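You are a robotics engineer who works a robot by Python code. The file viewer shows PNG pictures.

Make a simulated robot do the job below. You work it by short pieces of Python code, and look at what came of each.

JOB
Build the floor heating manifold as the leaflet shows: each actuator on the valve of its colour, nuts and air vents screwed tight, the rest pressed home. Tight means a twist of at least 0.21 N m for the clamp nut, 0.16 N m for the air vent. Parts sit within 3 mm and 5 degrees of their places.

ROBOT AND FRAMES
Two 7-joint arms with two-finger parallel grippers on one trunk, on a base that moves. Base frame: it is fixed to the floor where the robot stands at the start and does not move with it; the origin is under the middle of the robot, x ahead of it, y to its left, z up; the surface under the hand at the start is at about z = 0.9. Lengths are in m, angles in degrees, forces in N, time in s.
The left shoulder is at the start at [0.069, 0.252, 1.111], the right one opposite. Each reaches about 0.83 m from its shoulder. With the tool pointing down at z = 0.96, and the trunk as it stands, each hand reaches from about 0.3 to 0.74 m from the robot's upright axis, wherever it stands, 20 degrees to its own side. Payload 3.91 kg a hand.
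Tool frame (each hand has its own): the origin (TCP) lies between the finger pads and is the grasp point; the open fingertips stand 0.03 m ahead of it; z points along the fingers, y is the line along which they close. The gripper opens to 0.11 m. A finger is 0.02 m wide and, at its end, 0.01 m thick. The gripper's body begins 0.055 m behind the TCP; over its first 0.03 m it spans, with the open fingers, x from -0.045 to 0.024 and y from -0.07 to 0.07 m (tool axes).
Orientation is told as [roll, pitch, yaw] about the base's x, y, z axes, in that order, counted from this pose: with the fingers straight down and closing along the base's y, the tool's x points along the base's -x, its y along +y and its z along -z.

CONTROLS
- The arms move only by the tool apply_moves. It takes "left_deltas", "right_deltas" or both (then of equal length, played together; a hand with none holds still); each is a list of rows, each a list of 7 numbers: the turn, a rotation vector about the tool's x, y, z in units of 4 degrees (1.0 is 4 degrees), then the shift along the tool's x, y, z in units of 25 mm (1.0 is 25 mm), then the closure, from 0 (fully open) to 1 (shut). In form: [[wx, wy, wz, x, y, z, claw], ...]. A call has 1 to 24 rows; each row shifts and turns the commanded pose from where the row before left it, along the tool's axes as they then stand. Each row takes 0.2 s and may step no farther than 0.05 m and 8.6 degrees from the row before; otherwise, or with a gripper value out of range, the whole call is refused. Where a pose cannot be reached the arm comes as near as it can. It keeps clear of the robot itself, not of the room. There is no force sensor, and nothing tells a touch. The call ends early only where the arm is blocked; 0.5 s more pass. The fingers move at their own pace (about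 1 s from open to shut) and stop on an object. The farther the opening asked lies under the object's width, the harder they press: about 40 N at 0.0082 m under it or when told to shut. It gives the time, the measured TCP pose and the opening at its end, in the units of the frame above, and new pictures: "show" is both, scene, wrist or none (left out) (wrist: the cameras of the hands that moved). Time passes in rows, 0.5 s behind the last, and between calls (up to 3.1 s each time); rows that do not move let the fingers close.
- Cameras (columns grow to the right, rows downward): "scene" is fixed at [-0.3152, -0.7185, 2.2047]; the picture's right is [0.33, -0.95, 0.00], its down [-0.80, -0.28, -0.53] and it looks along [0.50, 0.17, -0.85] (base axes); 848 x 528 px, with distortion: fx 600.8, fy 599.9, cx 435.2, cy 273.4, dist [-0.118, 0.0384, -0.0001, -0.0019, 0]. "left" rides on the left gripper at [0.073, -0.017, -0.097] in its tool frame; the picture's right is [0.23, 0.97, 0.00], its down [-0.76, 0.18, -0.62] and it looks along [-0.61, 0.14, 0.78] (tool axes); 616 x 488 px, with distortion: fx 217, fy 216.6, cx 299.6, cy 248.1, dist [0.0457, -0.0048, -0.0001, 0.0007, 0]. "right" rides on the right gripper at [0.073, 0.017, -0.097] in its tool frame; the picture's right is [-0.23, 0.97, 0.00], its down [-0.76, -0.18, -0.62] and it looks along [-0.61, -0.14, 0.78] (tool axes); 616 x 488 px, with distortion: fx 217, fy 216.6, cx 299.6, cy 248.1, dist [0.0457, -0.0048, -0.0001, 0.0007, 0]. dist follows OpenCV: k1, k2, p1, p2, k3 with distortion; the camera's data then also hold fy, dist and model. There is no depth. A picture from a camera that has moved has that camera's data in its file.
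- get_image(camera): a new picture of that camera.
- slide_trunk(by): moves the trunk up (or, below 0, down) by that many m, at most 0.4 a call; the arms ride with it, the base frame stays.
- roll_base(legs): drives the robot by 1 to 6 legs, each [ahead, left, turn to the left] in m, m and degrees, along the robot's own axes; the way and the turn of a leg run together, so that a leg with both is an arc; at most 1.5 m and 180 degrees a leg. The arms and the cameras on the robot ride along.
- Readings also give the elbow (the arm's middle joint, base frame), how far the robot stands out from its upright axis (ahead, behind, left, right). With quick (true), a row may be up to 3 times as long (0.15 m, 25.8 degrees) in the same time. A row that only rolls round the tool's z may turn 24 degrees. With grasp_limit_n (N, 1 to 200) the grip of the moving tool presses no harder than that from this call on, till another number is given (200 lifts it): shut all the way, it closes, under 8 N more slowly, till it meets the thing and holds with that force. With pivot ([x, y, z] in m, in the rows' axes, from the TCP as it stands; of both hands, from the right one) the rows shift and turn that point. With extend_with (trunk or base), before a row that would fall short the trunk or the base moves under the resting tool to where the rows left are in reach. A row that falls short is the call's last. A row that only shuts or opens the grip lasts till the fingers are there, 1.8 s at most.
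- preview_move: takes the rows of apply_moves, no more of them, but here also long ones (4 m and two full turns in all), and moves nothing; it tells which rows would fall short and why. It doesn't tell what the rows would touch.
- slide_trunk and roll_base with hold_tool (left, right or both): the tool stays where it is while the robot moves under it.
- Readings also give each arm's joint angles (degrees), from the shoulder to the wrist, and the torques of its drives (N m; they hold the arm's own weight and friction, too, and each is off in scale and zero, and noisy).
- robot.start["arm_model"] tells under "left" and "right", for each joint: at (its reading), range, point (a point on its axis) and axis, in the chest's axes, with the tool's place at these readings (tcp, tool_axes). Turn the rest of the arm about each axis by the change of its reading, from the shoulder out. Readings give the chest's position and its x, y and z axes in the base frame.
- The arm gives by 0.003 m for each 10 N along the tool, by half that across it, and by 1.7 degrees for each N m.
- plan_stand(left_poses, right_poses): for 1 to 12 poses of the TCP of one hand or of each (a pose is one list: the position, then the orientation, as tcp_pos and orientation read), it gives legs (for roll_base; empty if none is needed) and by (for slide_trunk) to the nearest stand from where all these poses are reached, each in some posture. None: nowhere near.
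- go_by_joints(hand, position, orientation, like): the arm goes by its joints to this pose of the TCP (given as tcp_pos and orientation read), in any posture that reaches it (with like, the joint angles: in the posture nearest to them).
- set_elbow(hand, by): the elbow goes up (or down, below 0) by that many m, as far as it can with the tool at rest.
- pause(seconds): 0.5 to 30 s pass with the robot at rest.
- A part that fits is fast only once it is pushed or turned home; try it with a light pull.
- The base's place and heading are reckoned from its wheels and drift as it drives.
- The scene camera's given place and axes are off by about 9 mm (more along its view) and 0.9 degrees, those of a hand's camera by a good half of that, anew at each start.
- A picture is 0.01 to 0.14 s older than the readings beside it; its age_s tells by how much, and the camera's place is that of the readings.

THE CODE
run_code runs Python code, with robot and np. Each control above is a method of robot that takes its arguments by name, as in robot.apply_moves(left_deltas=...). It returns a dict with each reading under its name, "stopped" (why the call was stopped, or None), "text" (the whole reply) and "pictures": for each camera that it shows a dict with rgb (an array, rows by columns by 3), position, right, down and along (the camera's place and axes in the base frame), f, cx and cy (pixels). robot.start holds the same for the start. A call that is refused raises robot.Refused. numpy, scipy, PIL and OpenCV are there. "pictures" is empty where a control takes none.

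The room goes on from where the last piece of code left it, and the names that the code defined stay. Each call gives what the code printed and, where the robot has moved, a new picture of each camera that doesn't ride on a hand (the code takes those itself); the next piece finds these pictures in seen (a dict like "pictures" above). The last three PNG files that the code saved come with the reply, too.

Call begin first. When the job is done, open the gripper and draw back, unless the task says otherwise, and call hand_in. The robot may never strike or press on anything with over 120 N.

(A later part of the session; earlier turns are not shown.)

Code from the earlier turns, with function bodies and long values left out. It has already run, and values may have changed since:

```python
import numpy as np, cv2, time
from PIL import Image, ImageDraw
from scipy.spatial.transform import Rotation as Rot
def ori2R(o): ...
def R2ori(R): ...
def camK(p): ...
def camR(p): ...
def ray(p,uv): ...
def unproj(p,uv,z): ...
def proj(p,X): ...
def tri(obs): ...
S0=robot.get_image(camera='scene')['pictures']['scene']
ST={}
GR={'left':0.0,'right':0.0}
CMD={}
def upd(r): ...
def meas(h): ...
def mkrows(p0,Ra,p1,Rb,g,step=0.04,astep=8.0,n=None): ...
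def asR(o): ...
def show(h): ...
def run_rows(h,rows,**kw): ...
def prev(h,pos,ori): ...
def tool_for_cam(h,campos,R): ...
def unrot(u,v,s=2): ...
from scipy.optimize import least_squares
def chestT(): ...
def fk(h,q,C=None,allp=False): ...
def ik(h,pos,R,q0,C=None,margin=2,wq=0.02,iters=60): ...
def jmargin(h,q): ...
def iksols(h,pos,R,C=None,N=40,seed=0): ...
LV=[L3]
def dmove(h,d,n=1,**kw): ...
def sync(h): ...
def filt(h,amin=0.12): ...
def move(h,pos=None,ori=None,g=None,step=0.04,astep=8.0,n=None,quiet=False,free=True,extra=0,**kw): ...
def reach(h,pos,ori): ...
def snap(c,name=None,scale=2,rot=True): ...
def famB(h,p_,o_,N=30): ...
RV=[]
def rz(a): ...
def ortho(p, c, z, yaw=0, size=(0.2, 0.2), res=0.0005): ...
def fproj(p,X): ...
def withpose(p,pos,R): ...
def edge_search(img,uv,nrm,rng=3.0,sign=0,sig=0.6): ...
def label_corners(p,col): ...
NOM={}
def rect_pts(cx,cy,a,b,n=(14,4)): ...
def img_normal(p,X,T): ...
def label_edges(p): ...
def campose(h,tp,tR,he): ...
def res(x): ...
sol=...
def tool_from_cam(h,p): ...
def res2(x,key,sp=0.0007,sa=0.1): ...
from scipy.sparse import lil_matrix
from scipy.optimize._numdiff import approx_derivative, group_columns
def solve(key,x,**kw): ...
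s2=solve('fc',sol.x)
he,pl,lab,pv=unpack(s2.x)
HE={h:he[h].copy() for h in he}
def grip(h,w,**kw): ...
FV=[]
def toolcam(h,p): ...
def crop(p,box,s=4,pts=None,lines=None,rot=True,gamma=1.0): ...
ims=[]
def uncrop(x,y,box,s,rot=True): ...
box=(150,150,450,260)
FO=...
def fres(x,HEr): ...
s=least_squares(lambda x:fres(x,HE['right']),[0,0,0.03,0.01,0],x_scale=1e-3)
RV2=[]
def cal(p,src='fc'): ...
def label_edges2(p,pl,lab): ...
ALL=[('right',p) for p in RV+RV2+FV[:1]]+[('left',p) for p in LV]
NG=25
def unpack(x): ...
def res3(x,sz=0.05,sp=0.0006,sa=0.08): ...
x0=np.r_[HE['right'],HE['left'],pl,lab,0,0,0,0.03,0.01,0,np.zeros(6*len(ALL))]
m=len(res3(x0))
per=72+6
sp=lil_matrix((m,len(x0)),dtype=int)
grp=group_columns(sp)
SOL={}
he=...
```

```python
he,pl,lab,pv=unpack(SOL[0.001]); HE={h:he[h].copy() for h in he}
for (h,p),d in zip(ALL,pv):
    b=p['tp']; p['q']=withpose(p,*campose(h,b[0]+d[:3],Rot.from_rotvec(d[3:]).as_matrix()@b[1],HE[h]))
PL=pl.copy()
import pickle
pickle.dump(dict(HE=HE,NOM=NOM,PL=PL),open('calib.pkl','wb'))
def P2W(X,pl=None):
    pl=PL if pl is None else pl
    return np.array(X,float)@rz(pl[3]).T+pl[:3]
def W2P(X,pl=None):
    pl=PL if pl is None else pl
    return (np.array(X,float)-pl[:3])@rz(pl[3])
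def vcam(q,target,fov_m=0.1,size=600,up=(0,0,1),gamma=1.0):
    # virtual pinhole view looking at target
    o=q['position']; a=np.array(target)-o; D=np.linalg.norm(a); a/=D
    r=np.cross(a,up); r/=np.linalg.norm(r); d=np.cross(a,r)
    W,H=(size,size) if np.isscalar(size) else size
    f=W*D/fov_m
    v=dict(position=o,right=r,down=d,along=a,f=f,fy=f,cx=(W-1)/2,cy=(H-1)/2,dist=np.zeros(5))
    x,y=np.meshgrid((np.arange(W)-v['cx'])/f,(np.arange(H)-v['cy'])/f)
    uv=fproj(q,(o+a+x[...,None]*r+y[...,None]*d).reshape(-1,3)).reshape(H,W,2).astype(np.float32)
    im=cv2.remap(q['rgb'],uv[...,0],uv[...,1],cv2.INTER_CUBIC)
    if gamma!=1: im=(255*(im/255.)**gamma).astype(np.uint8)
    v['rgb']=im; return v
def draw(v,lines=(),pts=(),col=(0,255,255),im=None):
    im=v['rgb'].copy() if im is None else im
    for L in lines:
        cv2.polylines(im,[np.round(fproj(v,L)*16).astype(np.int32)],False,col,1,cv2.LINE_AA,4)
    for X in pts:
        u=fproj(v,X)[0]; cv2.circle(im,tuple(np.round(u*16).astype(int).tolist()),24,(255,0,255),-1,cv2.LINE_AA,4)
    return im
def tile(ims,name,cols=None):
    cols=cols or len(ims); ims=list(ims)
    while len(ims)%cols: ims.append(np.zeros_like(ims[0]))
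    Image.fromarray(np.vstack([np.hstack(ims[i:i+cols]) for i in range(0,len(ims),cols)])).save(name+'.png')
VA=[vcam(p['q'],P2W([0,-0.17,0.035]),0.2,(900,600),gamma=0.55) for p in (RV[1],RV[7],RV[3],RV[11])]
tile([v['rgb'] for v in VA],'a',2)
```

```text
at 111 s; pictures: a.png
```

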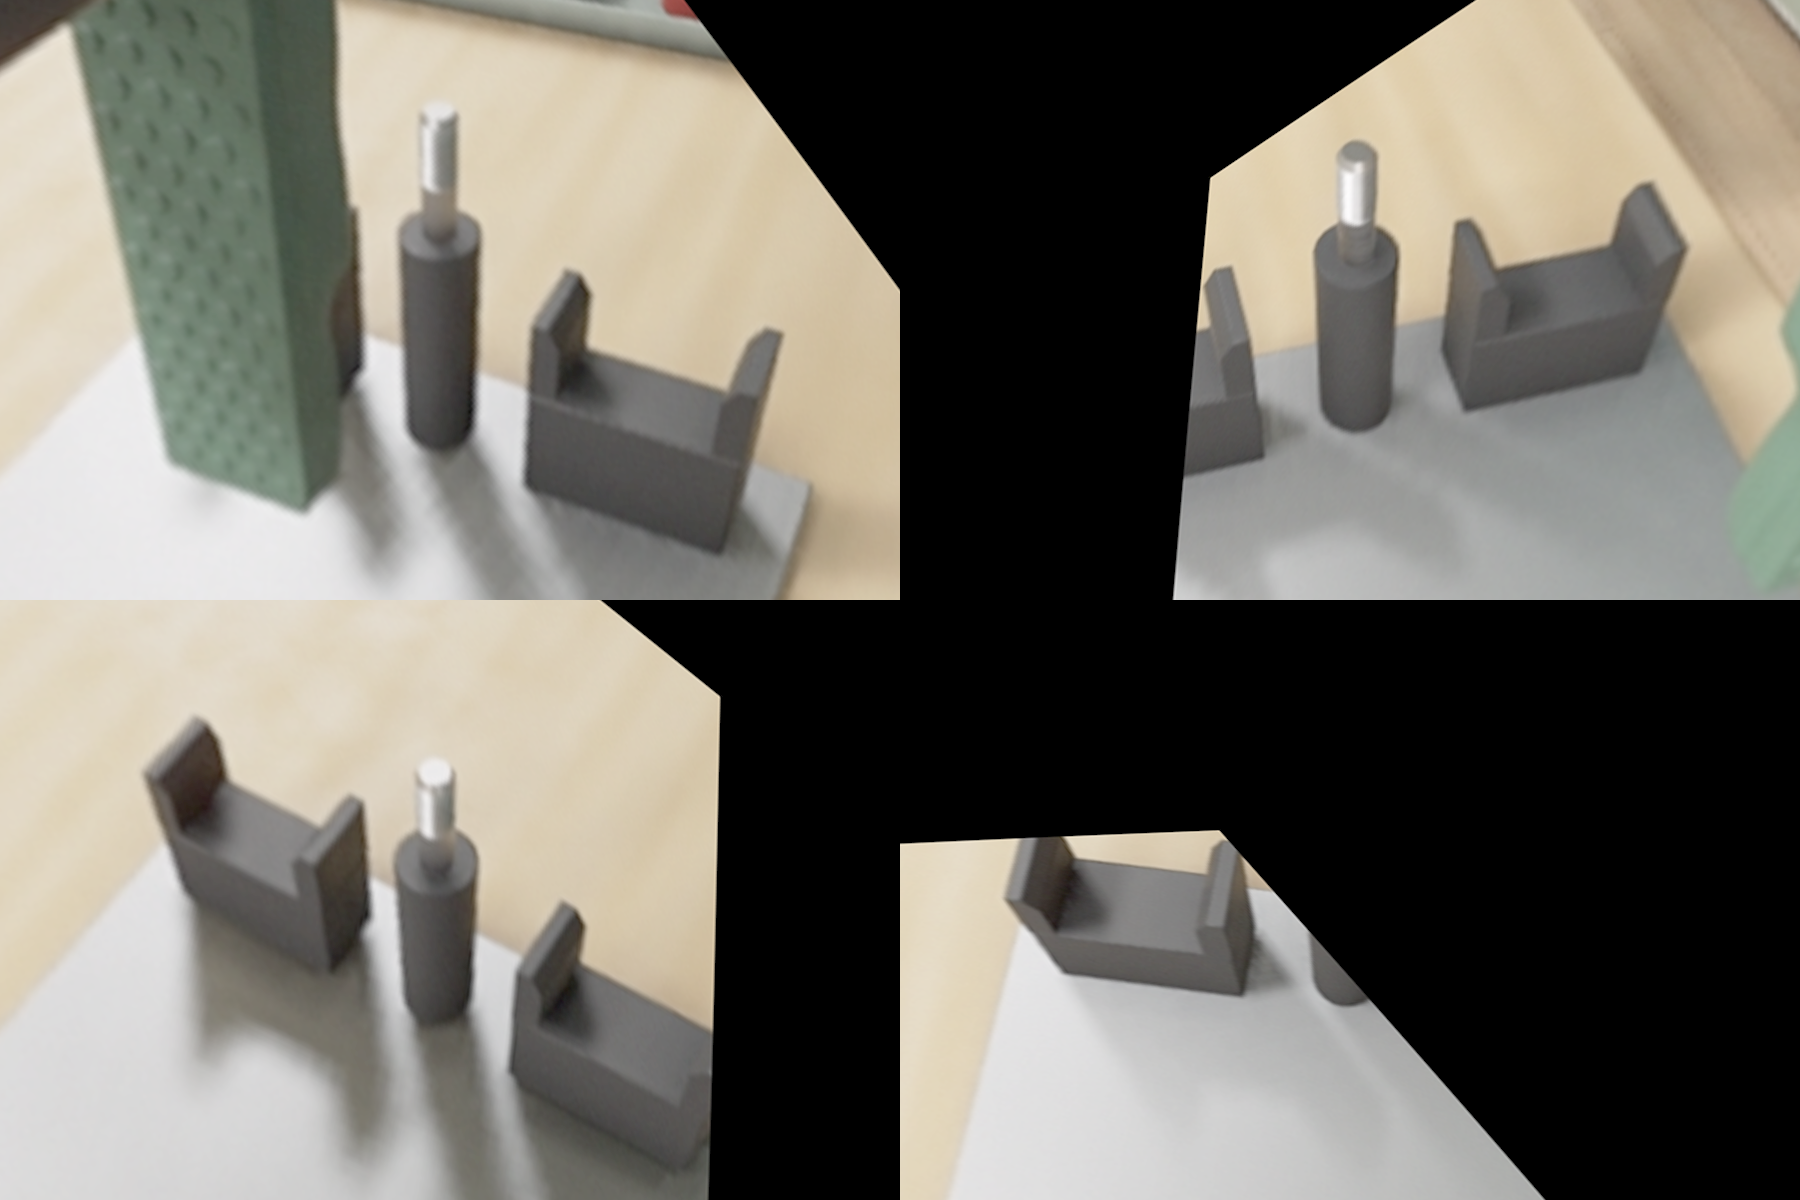

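```python
def T(views,*o):
    X,e=tri([(views[i],(x,y)) for i,x,y in o]); return X,max(np.abs(k).max() for k in e)
for nm,o in dict(tip=[(0,439,110),(1,457,152),(2,435,173)],post=[(0,440,234),(1,456,250),(2,436,260)],c1=[(0,527,485),(1,568,408),(2,511,470)],c2=[(0,721,549),(1,740,372)],f1=[(0,557,397),(1,607,332),(2,543,420)],f2=[(0,713,452),(1,745,305)],w1=[(0,757,394),(1,786,246)],w2=[(0,781,332),(1,750,184)],corner=[(0,812,485)]*1+[(1,770,310)],rc=[(2,331,370),(3,343,394)],rc2=[(2,187,292),(3,166,371)],rw=[(2,144,171),(3,106,298)]).items():
    X,e=T(VA,*o); print(nm,(W2P(X)*1000).round(1),e)
VB=[vcam(p['q'],P2W([0,0.17,0.035]),0.2,(900,600),gamma=0.55) for p in (RV[1],RV[7],LV[0],LV[4])]
tile([v['rgb'] for v in VB],'a',2)
```

```text
tip [  -0.2 -164.6   87.7] 1.5
post [  -0.1 -165.    57.7] 2.7
c1 [ -25.9 -155.7    0.4] 0.9
c2 [ -70.6 -155.3    1. ] 2.9
f1 [ -31.8 -155.5   31.8] 3.3
f2 [ -65.1 -154.9   30.7] 0.6
w1 [ -70.8 -155.6   49.2] 0.5
w2 [ -70.7 -174.4   49. ] 1.2
corner [ -83.2 -168.7   10.2] 15.5
rc [  24.1 -154.3    3.9] 0.2
rc2 [  69.3 -155.4    0.5] 0.2
rw [  69.1 -154.1   52.3] 0.1
at 111 s; pictures: a.png
```

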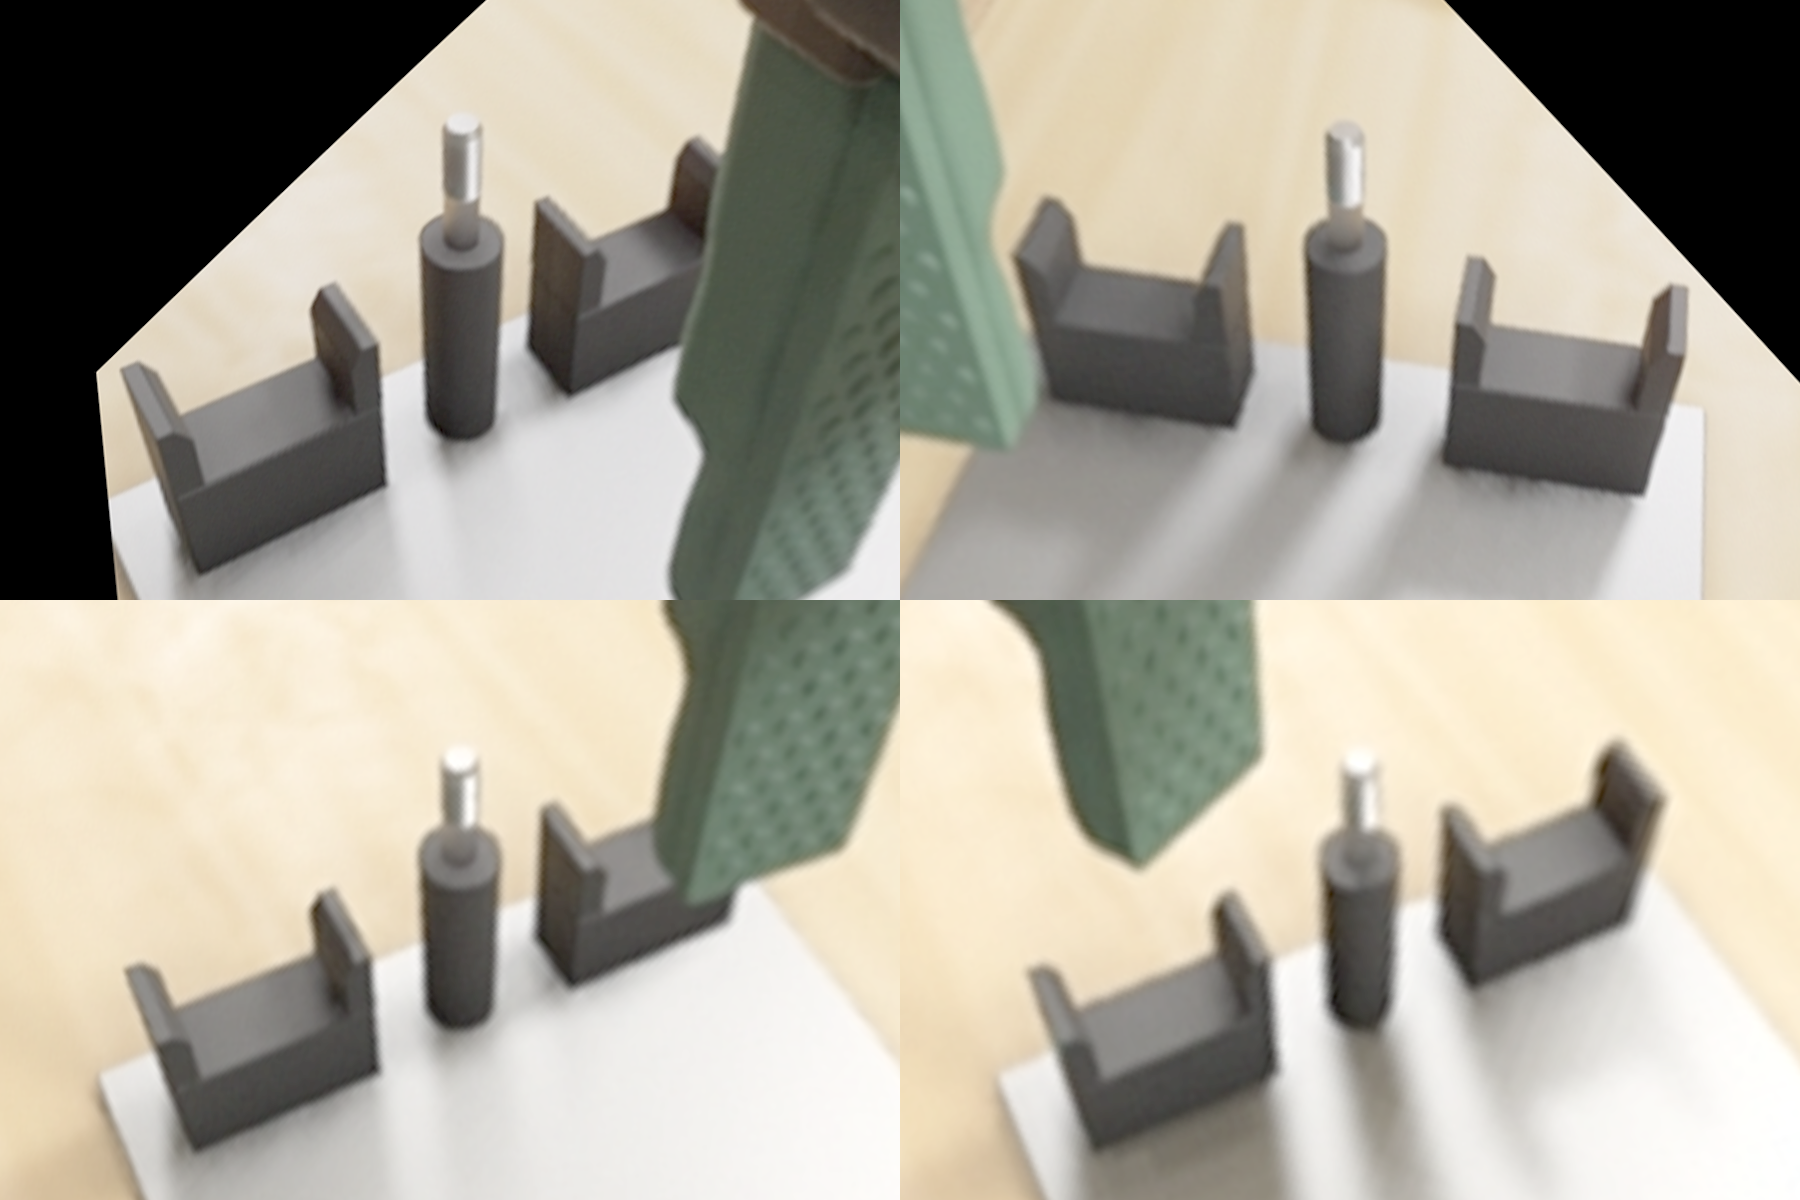

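```python
for nm,o in dict(tip=[(0,462,124),(1,445,134),(2,460,160),(3,460,162)],post=[(0,461,240),(1,446,240),(2,459,254)],c1=[(0,386,485),(1,336,427),(2,379,473)],c2=[(0,199,573),(2,196,550),(1,152,398)]).items():
    X,e=T(VB,*o); print(nm,(W2P(X)*1000).round(1),e)
for z in (1.05,1.1,1.15): print(z,unproj(S0,(606,353),z),unproj(S0,(648,357),z))
print(unproj(S0,(604,397),0.93))
move('right',[0.43,-0.1,1.12],[0,0,-20])
TV=[]
for p_,o_ in [([0.42,-0.42,1.12],[0,0,-20]),([0.50,-0.53,1.10],[0,0,-20]),([0.44,-0.66,1.12],[0,0,-20]),([0.30,-0.66,1.12],[0,0,-20]),([0.32,-0.52,1.10],[0,0,-20]),([0.35,-0.47,1.10],[0,0,70]),([0.47,-0.57,1.10],[0,0,70])]:
    ok,tx=reach('right',p_,o_)
    if not ok: print('skip',p_,o_,tx[:200]); continue
    move('right',p_,o_,extra=2); print(ST['right_elbow'])
    TV.append(snap('right'))
tile([v['rgb'][:330][::-1,::-1] for v in TV],'a',3)
```

```text
tip [  0.1 165.4  86.4] 2.4
post [  0.  165.5  57.3] 1.7
c1 [-25.1 156.2  -1. ] 2.2
c2 [-70.6 155.8  -0. ] 1.1
1.05 [ 0.3016 -0.8887  1.05  ] [ 0.3212 -0.977   1.05  ]
1.1 [ 0.2749 -0.8814  1.1   ] [ 0.2936 -0.9658  1.1   ]
1.15 [ 0.2482 -0.874   1.15  ] [ 0.2661 -0.9546  1.15  ]
[ 0.2566 -0.9229  0.93  ]
right tgt [ 0.43 -0.1   1.12] [  0.   0. -20.] err [2.6 0.7 2.6] [0.  0.  0.3] w 0.1099 q [126  30 -89 107 106 -94  97]
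right tgt [ 0.42 -0.42  1.12] [  0.   0. -20.] err [-2.7 -0.1 -1.4] [0.  0.  0.2] w 0.1099 q [ 126   75  -89  108   99 -104   54]
[0.159, -0.5672, 1.2309]
right tgt [ 0.5  -0.53  1.1 ] [  0.   0. -20.] err [0.2 0.5 2.6] [0.  0.  0.2] w 0.1099 q [ 125   67  -94   76   93 -101   29]
[0.1983, -0.5446, 1.233]
right tgt [ 0.44 -0.66  1.12] [  0.   0. -20.] err [-2.   2.8  0. ] [-0.  -0.1  0.2] w 0.1099 q [ 125   75  -90   64   87 -105    8]
[0.152, -0.5658, 1.2311]
right tgt [ 0.3  -0.66  1.12] [  0.   0. -20.] err [ 0.   0.6 -1.7] [ 0.1 -0.  -0.2] w 0.1099 q [ 127   99  -84   90   88 -112   11]
[0.0227, -0.5834, 1.1946]
right tgt [ 0.32 -0.52  1.1 ] [  0.   0. -20.] err [-0.6  0.4  1.7] [ 0.1 -0.  -0.2] w 0.1099 q [ 123   97  -84  115   97 -107   39]
[0.0352, -0.5847, 1.1953]
right tgt [ 0.35 -0.47  1.1 ] [ 0.  0. 70.] err [ 1.6  0.1 -0.3] [-0.   0.2 -0.1] w 0.1099 q [ 117   90  -79  117   98 -105  -42]
[0.0794, -0.5838, 1.2039]
right tgt [ 0.47 -0.57  1.1 ] [ 0.  0. 70.] err [ 1.3  1.4 -1.3] [ 0.   0.  -0.2] w 0.1099 q [ 120   73  -87   77   90 -103  -66]
[0.1713, -0.5614, 1.2215]
at 124 s; pictures: scene, a.png
```

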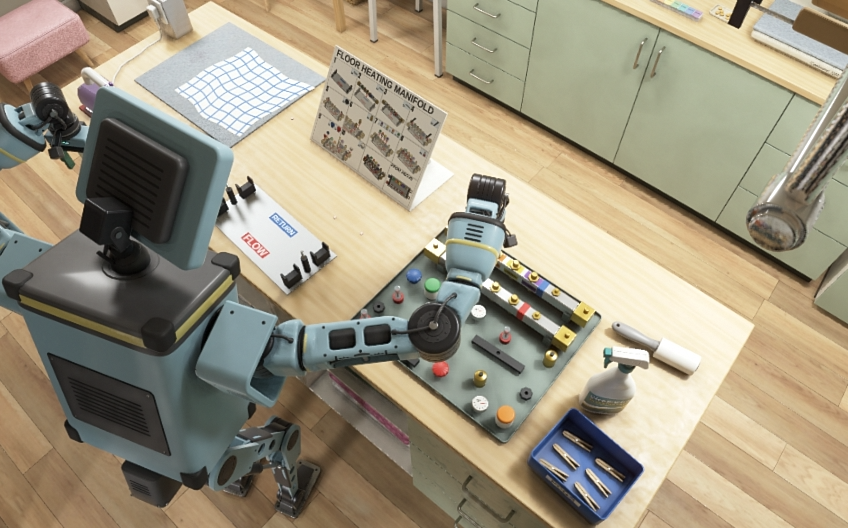

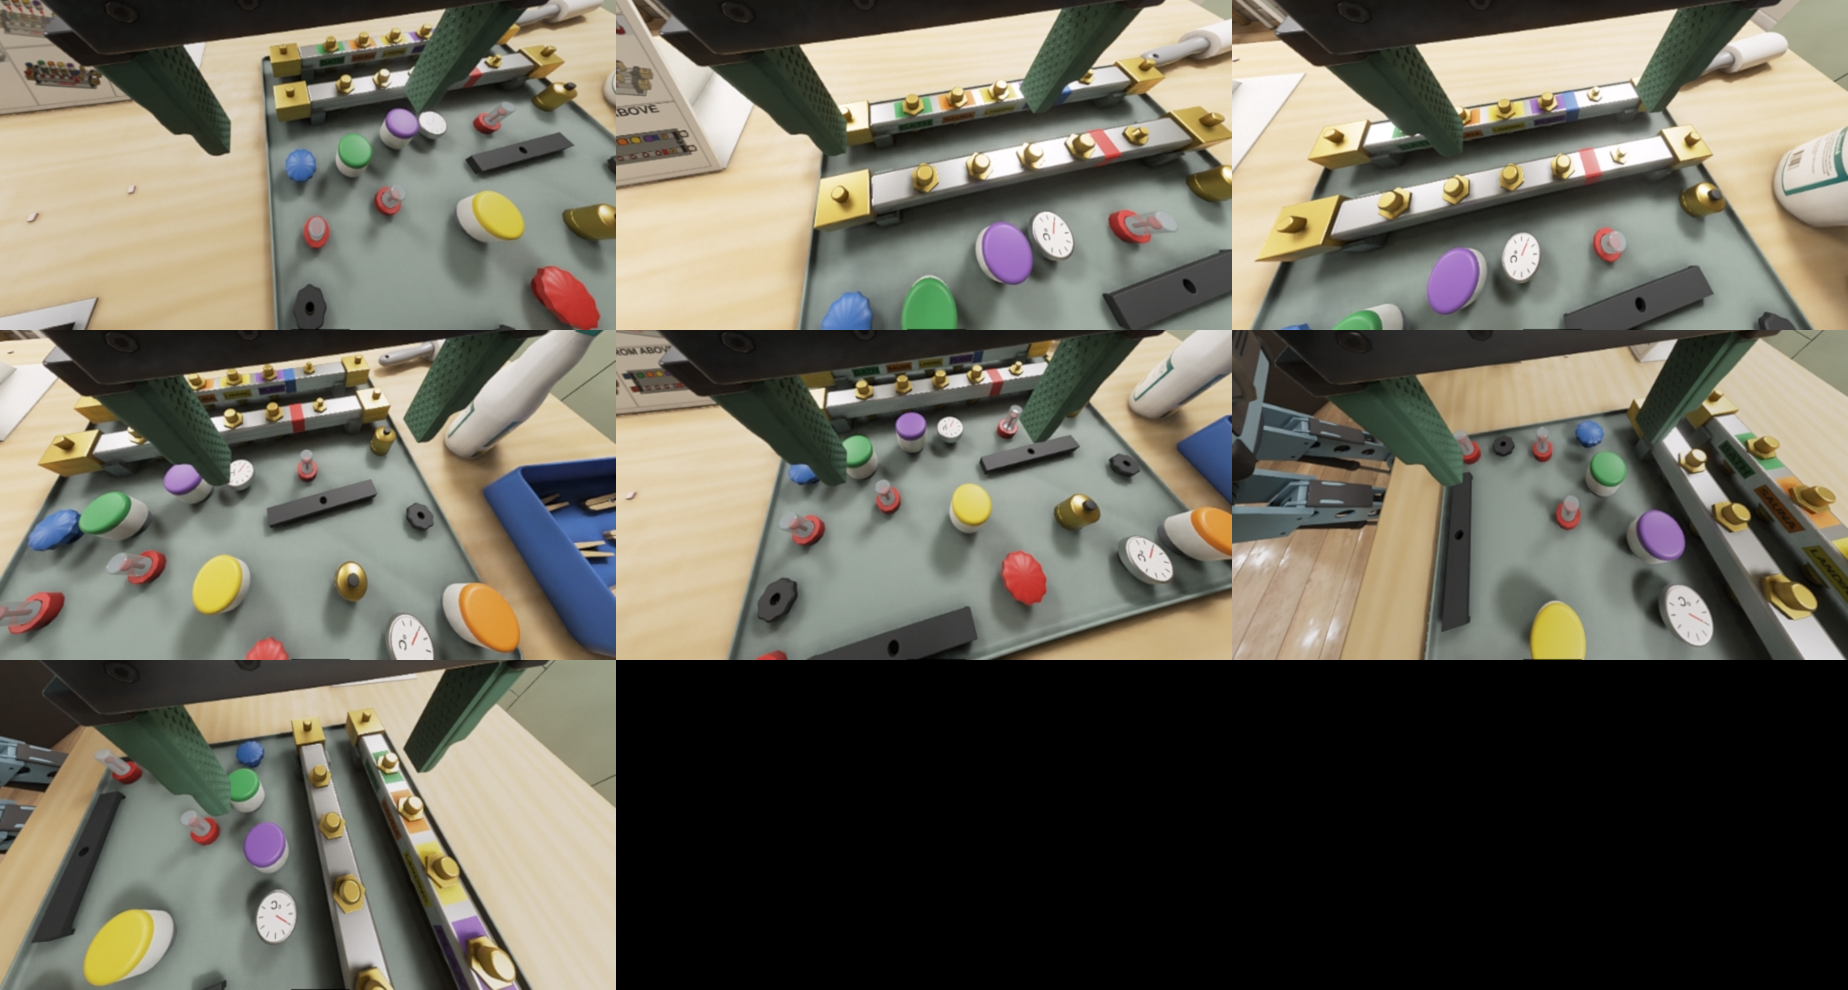

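```python
for p_,o_ in [([0.55,-0.47,1.07],[0,0,70]),([0.56,-0.49,1.07],[0,0,-20]),([0.44,-0.74,1.08],[0,-10,-20]),([0.45,-0.72,1.08],[0,0,130])]:
    ok,tx=reach('right',p_,o_)
    if not ok: print('skip',p_,o_,tx[:200]); continue
    move('right',p_,o_,extra=2); print(ST['right_elbow'])
    TV.append(snap('right'))
TQ=[cal(p) for p in TV]; print(len(TQ))
VA=[vcam(TQ[i],[0.535,-0.46,0.95],0.2,(900,600),gamma=0.9) for i in (1,7,8,0)]
tile([v['rgb'] for v in VA],'a',2)
VB=[vcam(TQ[i],[0.40,-0.80,0.95],0.2,(900,600),gamma=0.9) for i in (2,3,9,len(TQ)-1)]
tile([v['rgb'] for v in VB],'b',2)
```

```text
right tgt [ 0.55 -0.47  1.07] [ 0.  0. 70.] err [ 1.  -1.5 -3.6] [0.  0.1 0. ] w 0.1099 q [115  57 -88  71  91 -97 -56]
[0.2511, -0.518, 1.216]
right tgt [ 0.56 -0.49  1.07] [  0.   0. -20.] err [-1.4  1.2 -0.5] [0.1 0.1 0.1] w 0.1099 q [115  56 -86  66  89 -98  30]
[0.2527, -0.5119, 1.2153]
right tgt [ 0.44 -0.74  1.08] [  0. -10. -20.] err [ 1.5 -1.6 -2.6] [-0.   0.2  0.3] w 0.1099 q [117  76 -86  50  85 -90  -7]
[0.1555, -0.5682, 1.2123]
right tgt [ 0.45 -0.72  1.08] [  0.   0. 130.] err [-1.5 -0.2 -0.4] [-0.1  0.   0.1] w 0.1099 q [ 118   68  -87   39   83  -99 -159]
[0.1971, -0.5472, 1.2236]
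11
at 135 s; pictures: scene, a.png, b.png
```

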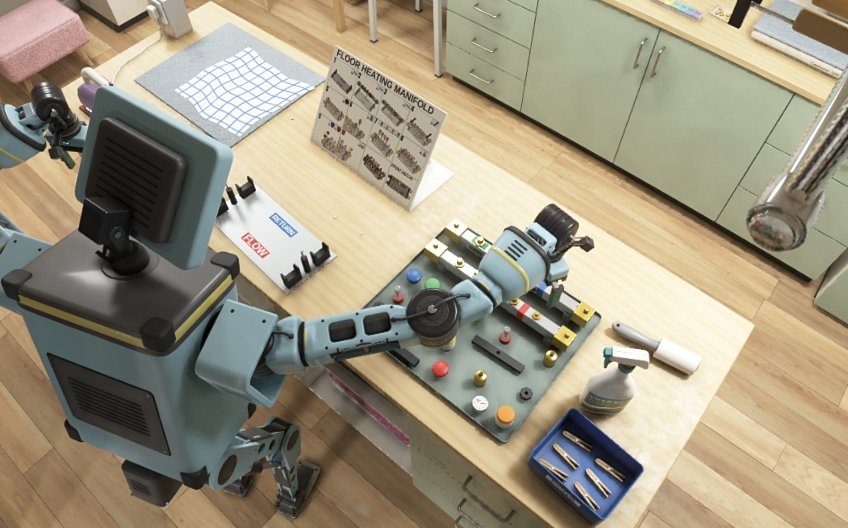

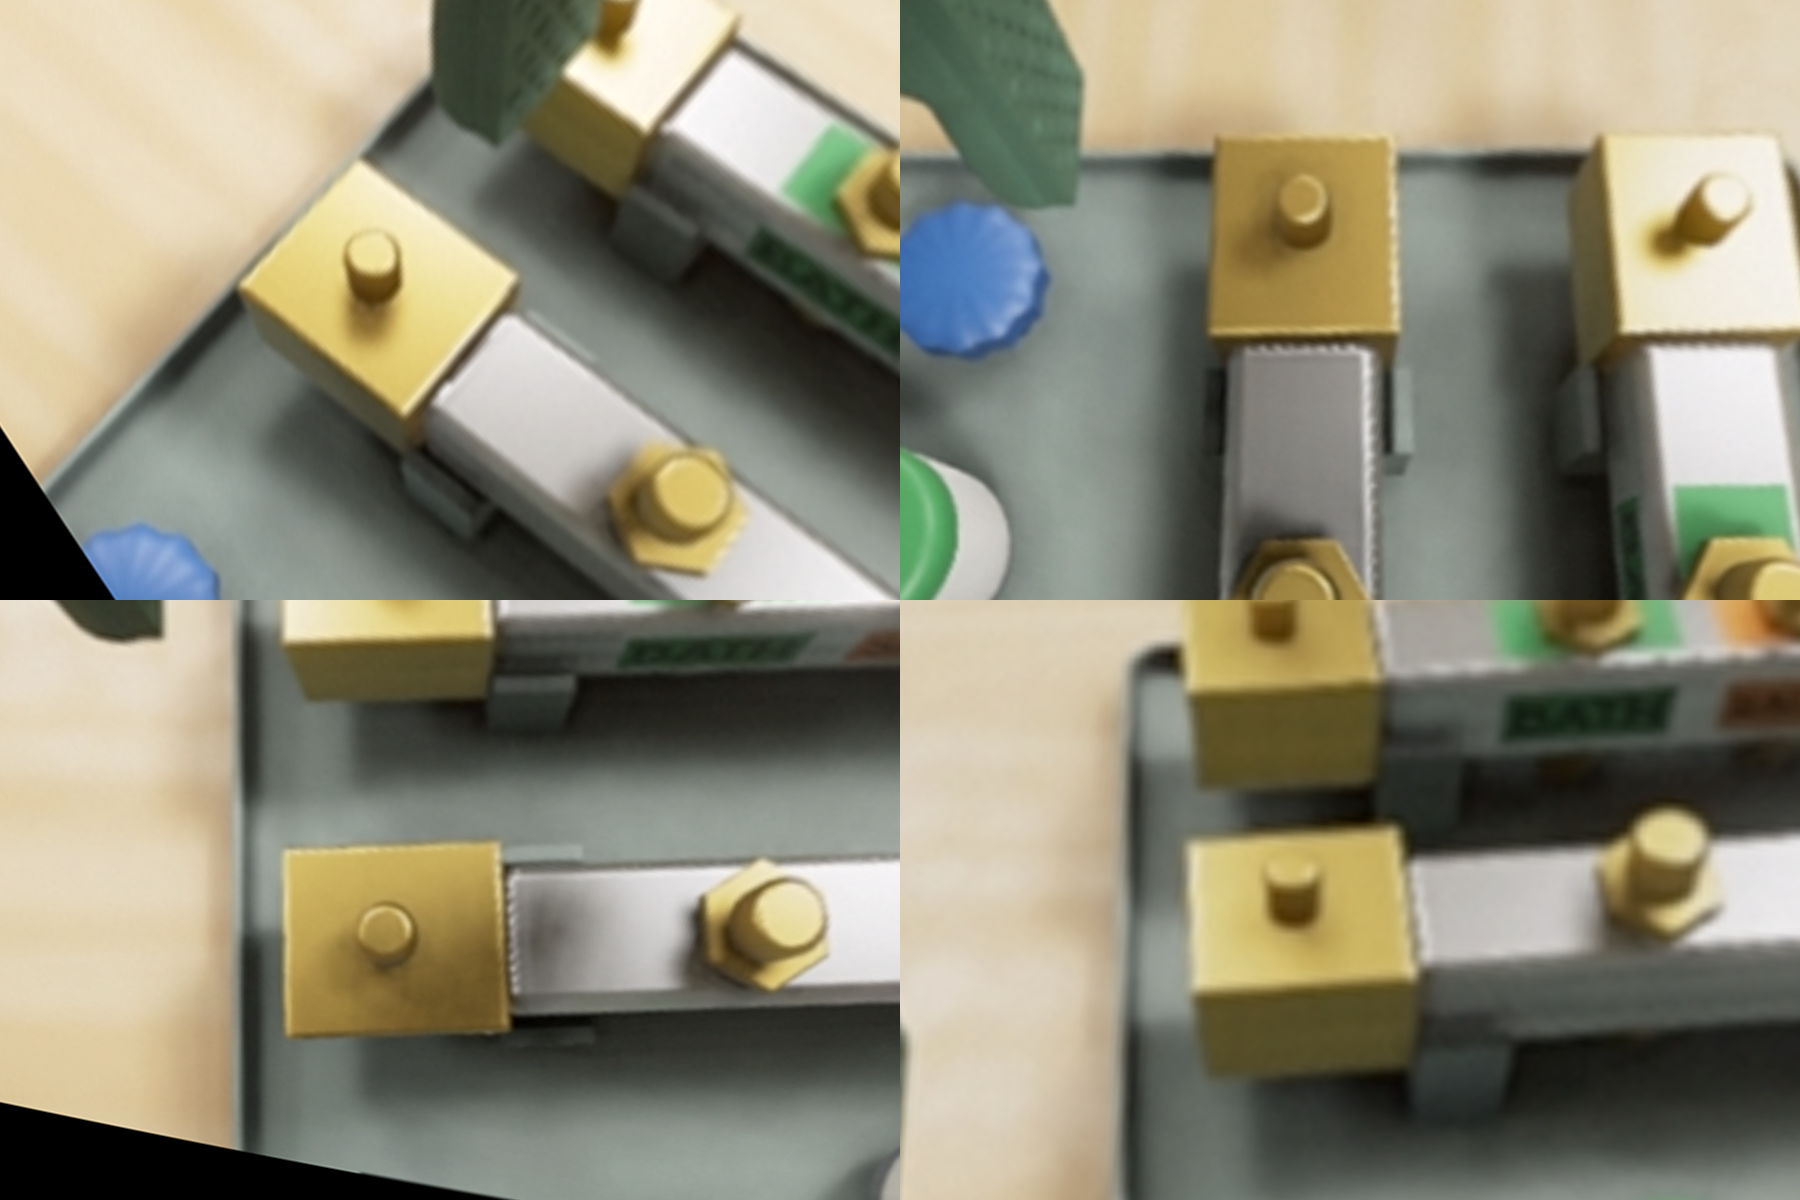

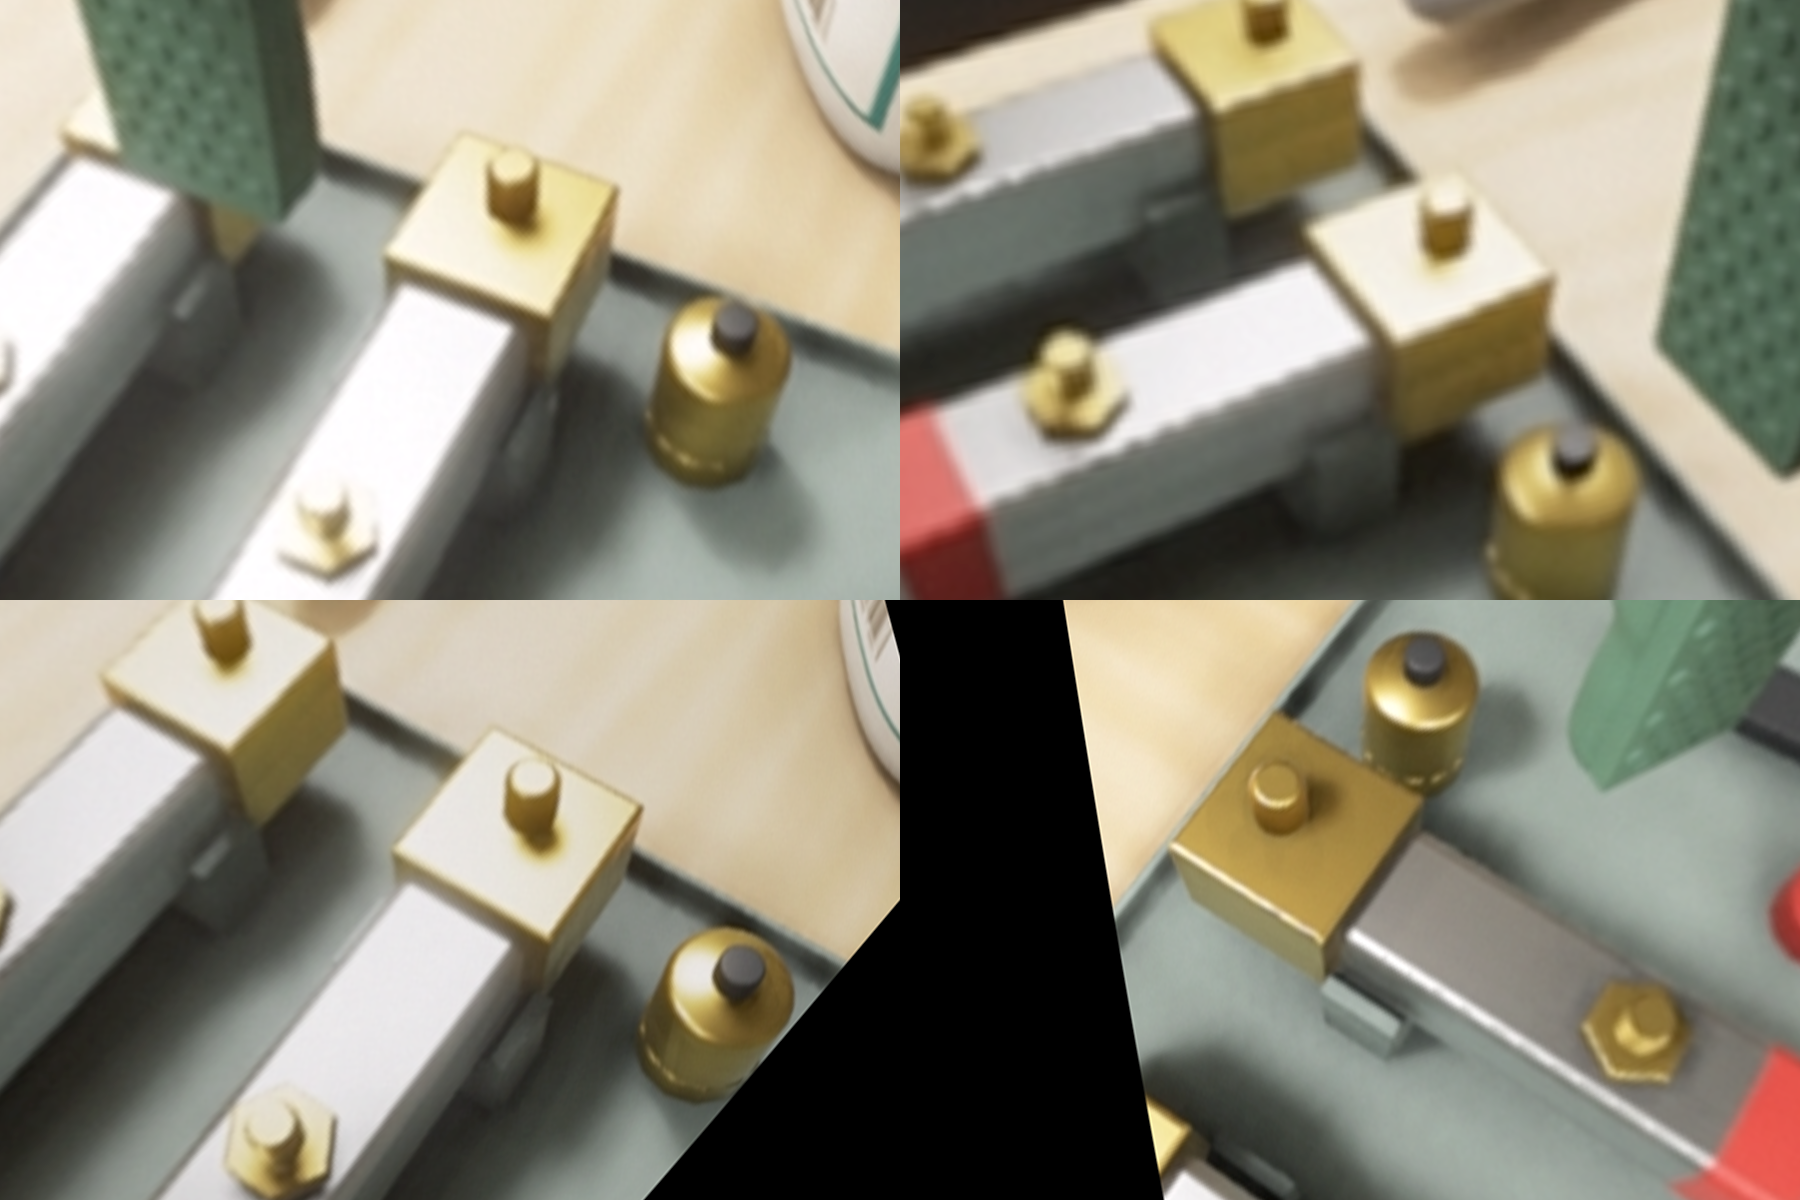

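```python
FL=dict(pinL=[(0,373,252),(1,403,197),(2,385,329),(3,392,271)],Lof=[(0,241,289),(1,315,137),(2,287,437),(3,294,391)],Lob=[(0,361,160),(1,494,137),(2,284,251),(3,288,243)],Lib=[(0,520,276),(1,499,334),(2,499,242),(3,502,225)],Lif=[(0,404,417),(1,308,334),(2,510,431),(3,518,378)],v1=[(0,692,490),(2,787,317),(3,771,232)],rLif=[(0,647,135),(1,720,333),(2,493,40),(3,480,80)],rLof=[(1,702,135),(2,284,43),(3,288,92)],rLbot=[(0,620,197),(2,489,99),(3,476,186)])
FR=dict(pinR=[(0,513,166),(1,547,197),(2,532,179),(3,375,184)],Rif=[(0,549,318),(1,488,321),(2,549,339),(3,524,196)],Rof=[(0,619,187),(1,654,273),(2,643,206),(3,379,113)],Rib=[(0,386,257),(1,404,229),(2,394,249),(3,424,344)],Rob=[(0,463,132),(2,493,130),(3,272,248)],vs=[(0,322,497),(1,168,349),(2,279,522),(3,751,413)],vent2=[(0,736,324),(1,676,440),(2,742,369),(3,525,58)],rRif=[(1,310,104),(2,229,153)],rRof=[(1,460,59),(2,334,41)],rRib=[(1,250,38),(2,103,77)])
X={}
for V_,D in ((VA,FL),(VB,FR)):
    for k,o in D.items(): X[k],e=T(V_,*o); print(k,X[k],e)
d=X['pinL']-X['pinR']; yaw=np.degrees(np.arctan2(d[1],d[0]))-90; c=(X['pinL']+X['pinR'])/2; c[2]=0.9
print(yaw,c,np.linalg.norm(d))
for k in X: print(k,(W2P(X[k],np.r_[c,yaw])*1000).round(1))
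```

```text
pinL [ 0.531  -0.4447  0.9746] 3.5
Lof [ 0.5197 -0.4179  0.9621] 2.9
Lob [ 0.557  -0.4315  0.9605] 3.1
Lib [ 0.5402 -0.4744  0.9625] 3.8
Lif [ 0.5035 -0.4602  0.9618] 1.0
v1 [ 0.5028 -0.5171  0.9787] 3.5
rLif [ 0.5828 -0.491   0.9611] 3.1
rLof [ 0.5999 -0.4481  0.961 ] 1.3
rLbot [ 0.583  -0.4904  0.9244] 5.2
pinR [ 0.3875 -0.8182  0.9754] 4.0
Rif [ 0.3785 -0.7876  0.966 ] 9.2
Rof [ 0.3636 -0.8248  0.9626] 5.8
Rib [ 0.414  -0.8024  0.9614] 5.7
Rob [ 0.3997 -0.8397  0.9606] 4.1
vs [ 0.418  -0.7371  0.9747] 10.1
vent2 [ 0.3372 -0.7957  0.9541] 6.3
rRif [ 0.4522 -0.8131  0.9702] 2.4
rRof [ 0.4407 -0.8537  0.9644] 2.0
rRib [ 0.497  -0.8378  0.9533] 6.0
-21.015428463078962 [ 0.4592 -0.6314  0.9   ] 0.4001393566750534
pinL [ -0.  200.1  74.6]
Lof [-20.1 221.   62.1]
Lob [ 19.5 221.7  60.5]
Lib [ 19.3 175.6  62.5]
Lif [-20.1 175.6  61.8]
v1 [ -0.3 122.4  78.7]
rLif [ 65.  175.4  61.1]
rLof [ 65.6 221.5  61. ]
rLbot [ 64.9 176.   24.4]
pinR [  -0.  -200.1   75.4]
Rif [ -19.4 -174.7   66. ]
Rof [ -19.9 -214.9   62.6]
Rib [  19.1 -175.8   61.4]
Rob [  19.2 -215.8   60.6]
vs [  -0.6 -113.4   74.7]
vent2 [ -55.  -197.1   54.1]
rRif [  58.6 -172.1   70.2]
rRof [  62.5 -214.1   64.4]
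rRib [ 109.3 -179.1   53.3]
at 135 s; pictures: none, as the robot has not moved
```

```python
lib6=r'''
def seg(a,b,n,m=0.15):
    a=np.array(a,float);b=np.array(b,float);t=np.linspace(m,1-m,n)[:,None]
    return np.c_[a+t*(b-a),np.tile((b-a)/np.linalg.norm(b-a),(n,1))]
def circ(c,r,n=24,a0=0,a1=360):
    a=np.radians(np.linspace(a0,a1,n,endpoint=(a1-a0)<360))
    return np.c_[c[0]+r*np.cos(a),c[1]+r*np.sin(a),np.full(n,c[2]),-np.sin(a),np.cos(a),np.zeros(n)]
def circl(c,r,n=48): 
    P=circ(c,r,n)[:,:3]; return np.r_[P,P[:1]]
def rectl(x0,x1,y0,y1,z): return np.array([[x0,y0,z],[x1,y0,z],[x1,y1,z],[x0,y1,z],[x0,y0,z]],float)
def recte(x0,x1,y0,y1,z,n=8):
    L=rectl(x0,x1,y0,y1,z); return np.vstack([seg(L[i],L[i+1],n) for i in range(4)])
def handmask(q):
    # True where the picture is not covered by the own gripper
    if 'mask' in q: return q['mask']
    h=q['cam']; m=np.ones((488,616),np.uint8)
    if h=='scene': return np.ones((528,848),bool)
    t=withpose(q,*campose(h,np.zeros(3),np.eye(3),HE[h])); w=q['st'][h+'_gripper_width']/2
    for s in(-1,1):
        for (za,xa,ta),(zb,xb,tb) in (((0.032,0.0115,0.013),(0.008,0.0145,0.014)),((0.012,0.0145,0.019),(-0.06,0.019,0.025))):
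            P=[[sx*x,s*(w+k),z] for z,x,th in((za,xa,ta),(zb,xb,tb)) for sx in(-1,1) for k in(-0.0005,th)]
            cv2.fillConvexPoly(m,cv2.convexHull(np.round(fproj(t,P)).astype(np.int32)),0)
    pts={'right':[(0,350),(60,320),(500,270),(616,280),(616,488),(0,488)],'left':[(0,250),(80,260),(520,322),(616,350),(616,488),(0,488)]}[h]
    cv2.fillPoly(m,[np.array(pts,np.int32)],0); m[:4]=0
    q['mask']=m>0; return q['mask']
def visible(q,X):
    uv=fproj(q,X); H,W=q['rgb'].shape[:2]
    ok=(((X-q['position'])@q['along'])>0.03)&(uv[:,0]>4)&(uv[:,0]<W-5)&(uv[:,1]>4)&(uv[:,1]<H-5)
    pi=np.clip(np.round(uv).astype(int),0,[W-1,H-1]); return ok&handmask(q)[pi[:,1],pi[:,0]]
def fit_edges(views,model,x0,scale,prior=None,rngs=(3,2,1.3),gmin=6,verbose=False):
    # model(x,q)-> N x 6 (points, tangents) in the world ; N must not depend on x
    x=np.array(x0,float); scale=np.array(scale,float)
    for rng in rngs:
        obs=[]
        for q in views:
            M=model(x,q); vis=visible(q,M[:,:3])
            if M.shape[1]>6: vis&=M[:,6]>0
            uv,nr=img_normal(q,M[:,:3],M[:,3:6]); s,g=edge_search(q['rgb'].astype(float),uv,nr,rng)
            obs.append((uv+nr*s[:,None],nr,np.where(vis&(g>gmin),np.minimum(1,g/25),0)))
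        def f(d):
            xx=x+d*scale; o=[((fproj(q,model(xx,q)[:,:3])-e)*nr).sum(1)*w for q,(e,nr,w) in zip(views,obs)]
            if prior is not None: o.append((xx-np.array(x0))/np.array(prior)*0.4)
            return np.concatenate(o)
        s=least_squares(f,np.zeros(len(x)),loss='cauchy',f_scale=0.5,diff_step=None); x=x+s.x*scale
    w=np.concatenate([o[2] for o in obs]); r=s.fun[:len(w)][w>0]/w[w>0]
    return x,dict(n=int((w>0).sum()),med=round(float(np.median(np.abs(r))),2) if len(r) else None)
def xf(M,pl):
    R=rz(pl[3]); M=M.copy(); M[:,:3]=M[:,:3]@R.T+pl[:3]
    if M.shape[1]>3: M[:,3:6]=M[:,3:6]@R.T
    return M
'''
open('lib6.py','w').write(lib6); exec(lib6)
def blockmodel(x,q):
    a,yi,yl,yr=x[8:12]
    M=np.r_[recte(-a,a,yi,yl,0),recte(-a,a,-yr,-yi,0)]
    return np.r_[xf(M,x[:4]),xf(M,x[4:8])]
cR=P2W([0.085,0,0],np.r_[c,yaw])
x0=np.r_[c[:2],0.9615,yaw,cR[:2],0.9615,yaw,0.02,0.1756,0.2215,0.2155]
xb,info=fit_edges(TQ,blockmodel,x0,[1e-3]*3+[0.2]+[1e-3]*3+[0.2]+[1e-3]*4); print(xb,info)
FLOWB,RETB=xb[:4].copy(),xb[4:8].copy()
def olines(im,c,yaw,size,res,lines,col=(0,255,255)):
    im=im.copy();H,W=im.shape[:2]
    for L in lines:
        d=(np.array(L)-np.array([c[0],c[1],0]))@rz(yaw)
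        uv=np.c_[-d[:,1]/res+(W-1)/2,-d[:,0]/res+(H-1)/2]
        cv2.polylines(im,[np.round(uv*16).astype(np.int32)],False,col,1,cv2.LINE_AA,4)
    return im
ims=[];cc=(FLOWB+RETB)/2
L=[P2W(rectl(-0.02,0.02,a,b,0),B) for B in(FLOWB,RETB) for a,b in((xb[9],xb[10]),(-xb[11],-xb[9]))]+[P2W([[0,-0.2,0],[0,0.2,0]],B) for B in(FLOWB,RETB)]
for i in (1,9):
    ims.append(olines(ortho(TQ[i],cc,cc[2],cc[3],(0.46,0.14),0.00025)[0],cc,cc[3],None,0.00025,L))
tile(ims,'a',1)
```

```text
[  0.4594  -0.6316   0.9607 -21.0431   0.5387  -0.662    0.9612 -21.0556   0.0195   0.1761   0.2218   0.2159] {'n': 655, 'med': 0.34}
at 135 s; pictures: a.png
```

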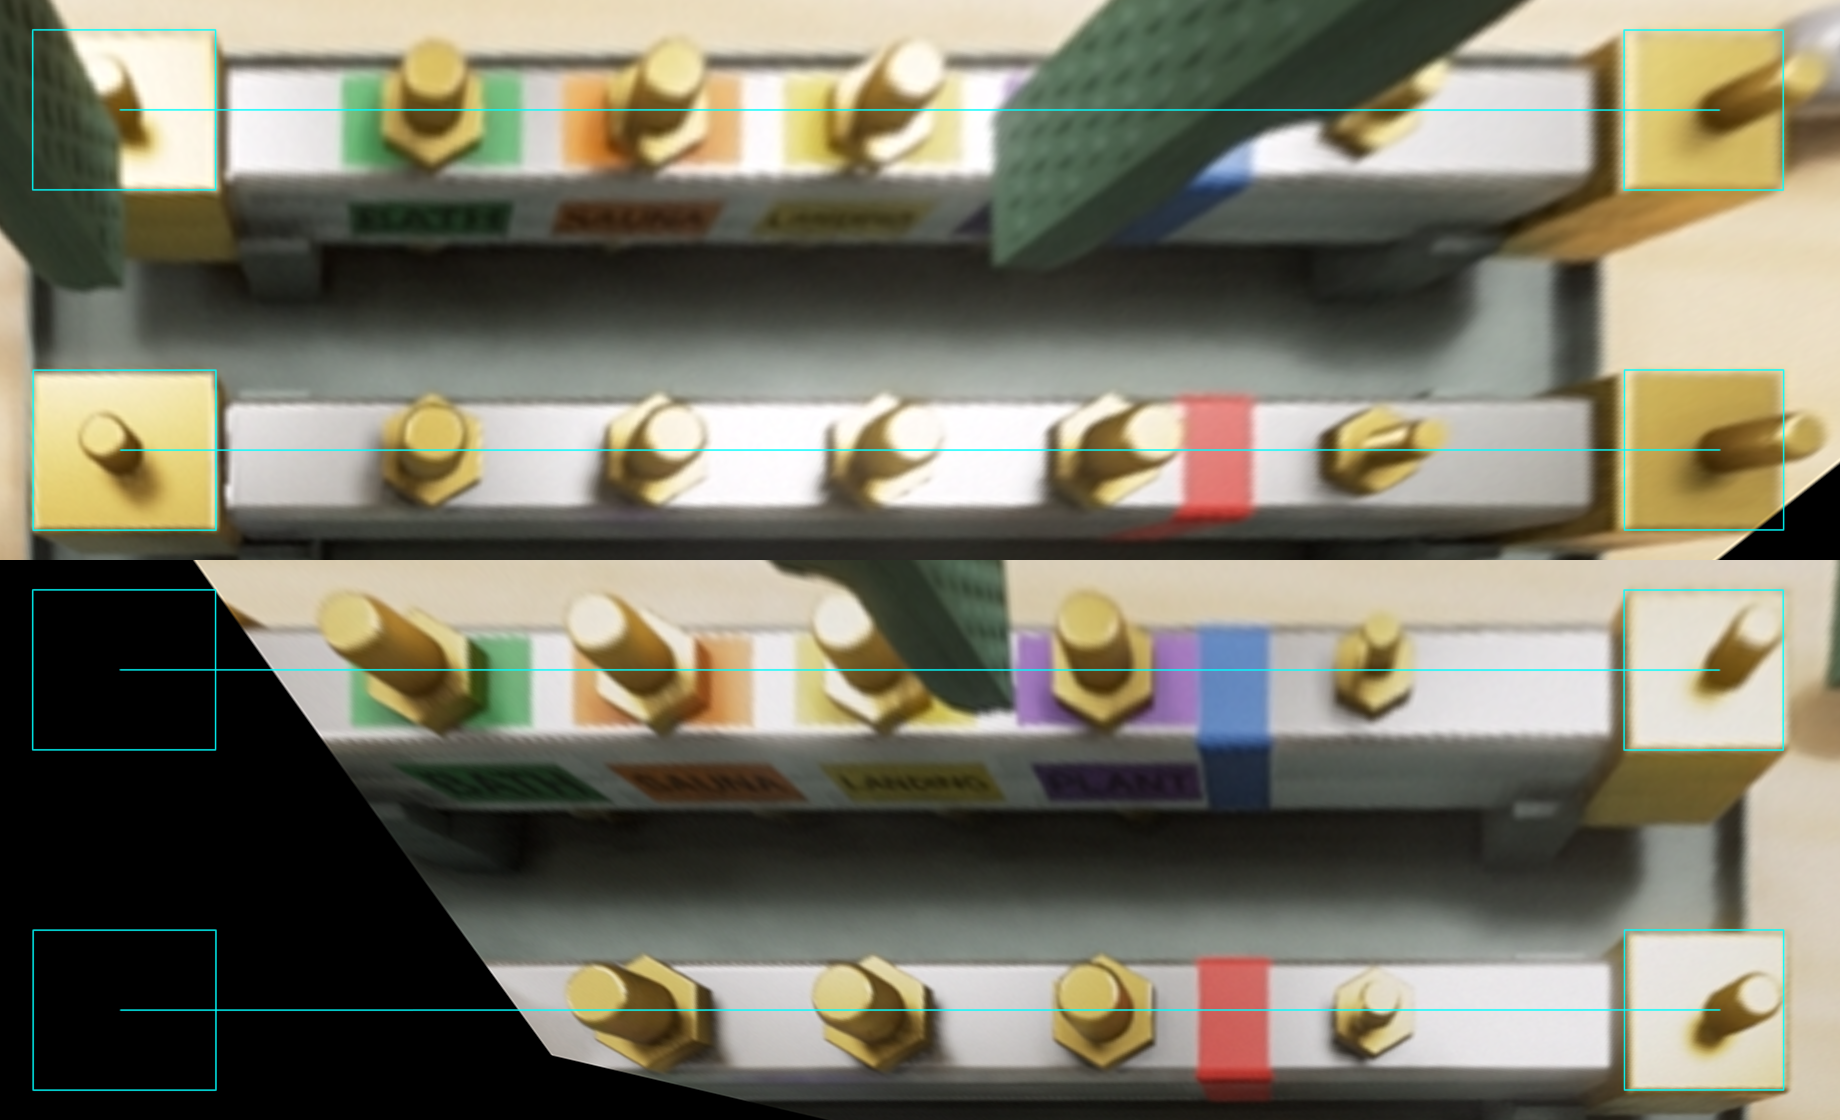

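```python
# refine each view's camera position against the block model, then fit features
def patchmodel(x,q):
    z,a,b,y0,pit=x
    return xf(np.vstack([recte(-a,a,y0-i*pit-b,y0-i*pit+b,z,6)[np.r_[0:6,12:18,6,11,18,23]] for i in range(4)]),RETB)
xp,info=fit_edges(TQ,patchmodel,[-0.004,0.011,0.022,0.122,0.056],[1e-3]*5); print(xp*1000,info)
def spmodel(x,q):
    z,r,y0,pit,dx=x
    M=np.vstack([circ((dx,y0-i*pit,z),r,16) for i in range(4)])
    M=np.r_[xf(M,RETB),xf(M,FLOWB)]
    d=M[:,:2]-q['position'][:2]; d/=np.linalg.norm(d,axis=1,keepdims=True); nrm=np.c_[M[:,4],-M[:,3]]
    return np.c_[M,(d*nrm).sum(1)>-0.1]
xs,info=fit_edges(TQ,spmodel,[0.016,0.0075,0.122,0.056,0],[1e-3]*5,rngs=(2,1.5,1.2)); print(xs*1000,info)
VA=[vcam(TQ[i],P2W([0,0.01,0],RETB),0.2,(900,500),gamma=0.9) for i in (1,6,2,4)]
L=[P2W(circl((0,xs[2]-i*xs[3],xs[0]),xs[1]),B) for i in range(4) for B in(RETB,FLOWB)]+[P2W(rectl(-xp[1],xp[1],xp[3]-i*xp[4]-xp[2],xp[3]-i*xp[4]+xp[2],xp[0]),RETB) for i in range(4)]+[P2W(rectl(-0.016,0.016,-0.176,0.176,z),RETB) for z in(-0.004,-0.036)]
tile([draw(v,L) for v in VA],'a',2)
```

```text
[ -2.7821  13.5826  22.7476 122.0501  56.0975] {'n': 422, 'med': 0.28}
[ 16.7772   6.8496 122.0519  55.9423  -0.4233] {'n': 466, 'med': 0.46}
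at 135 s; pictures: a.png
```

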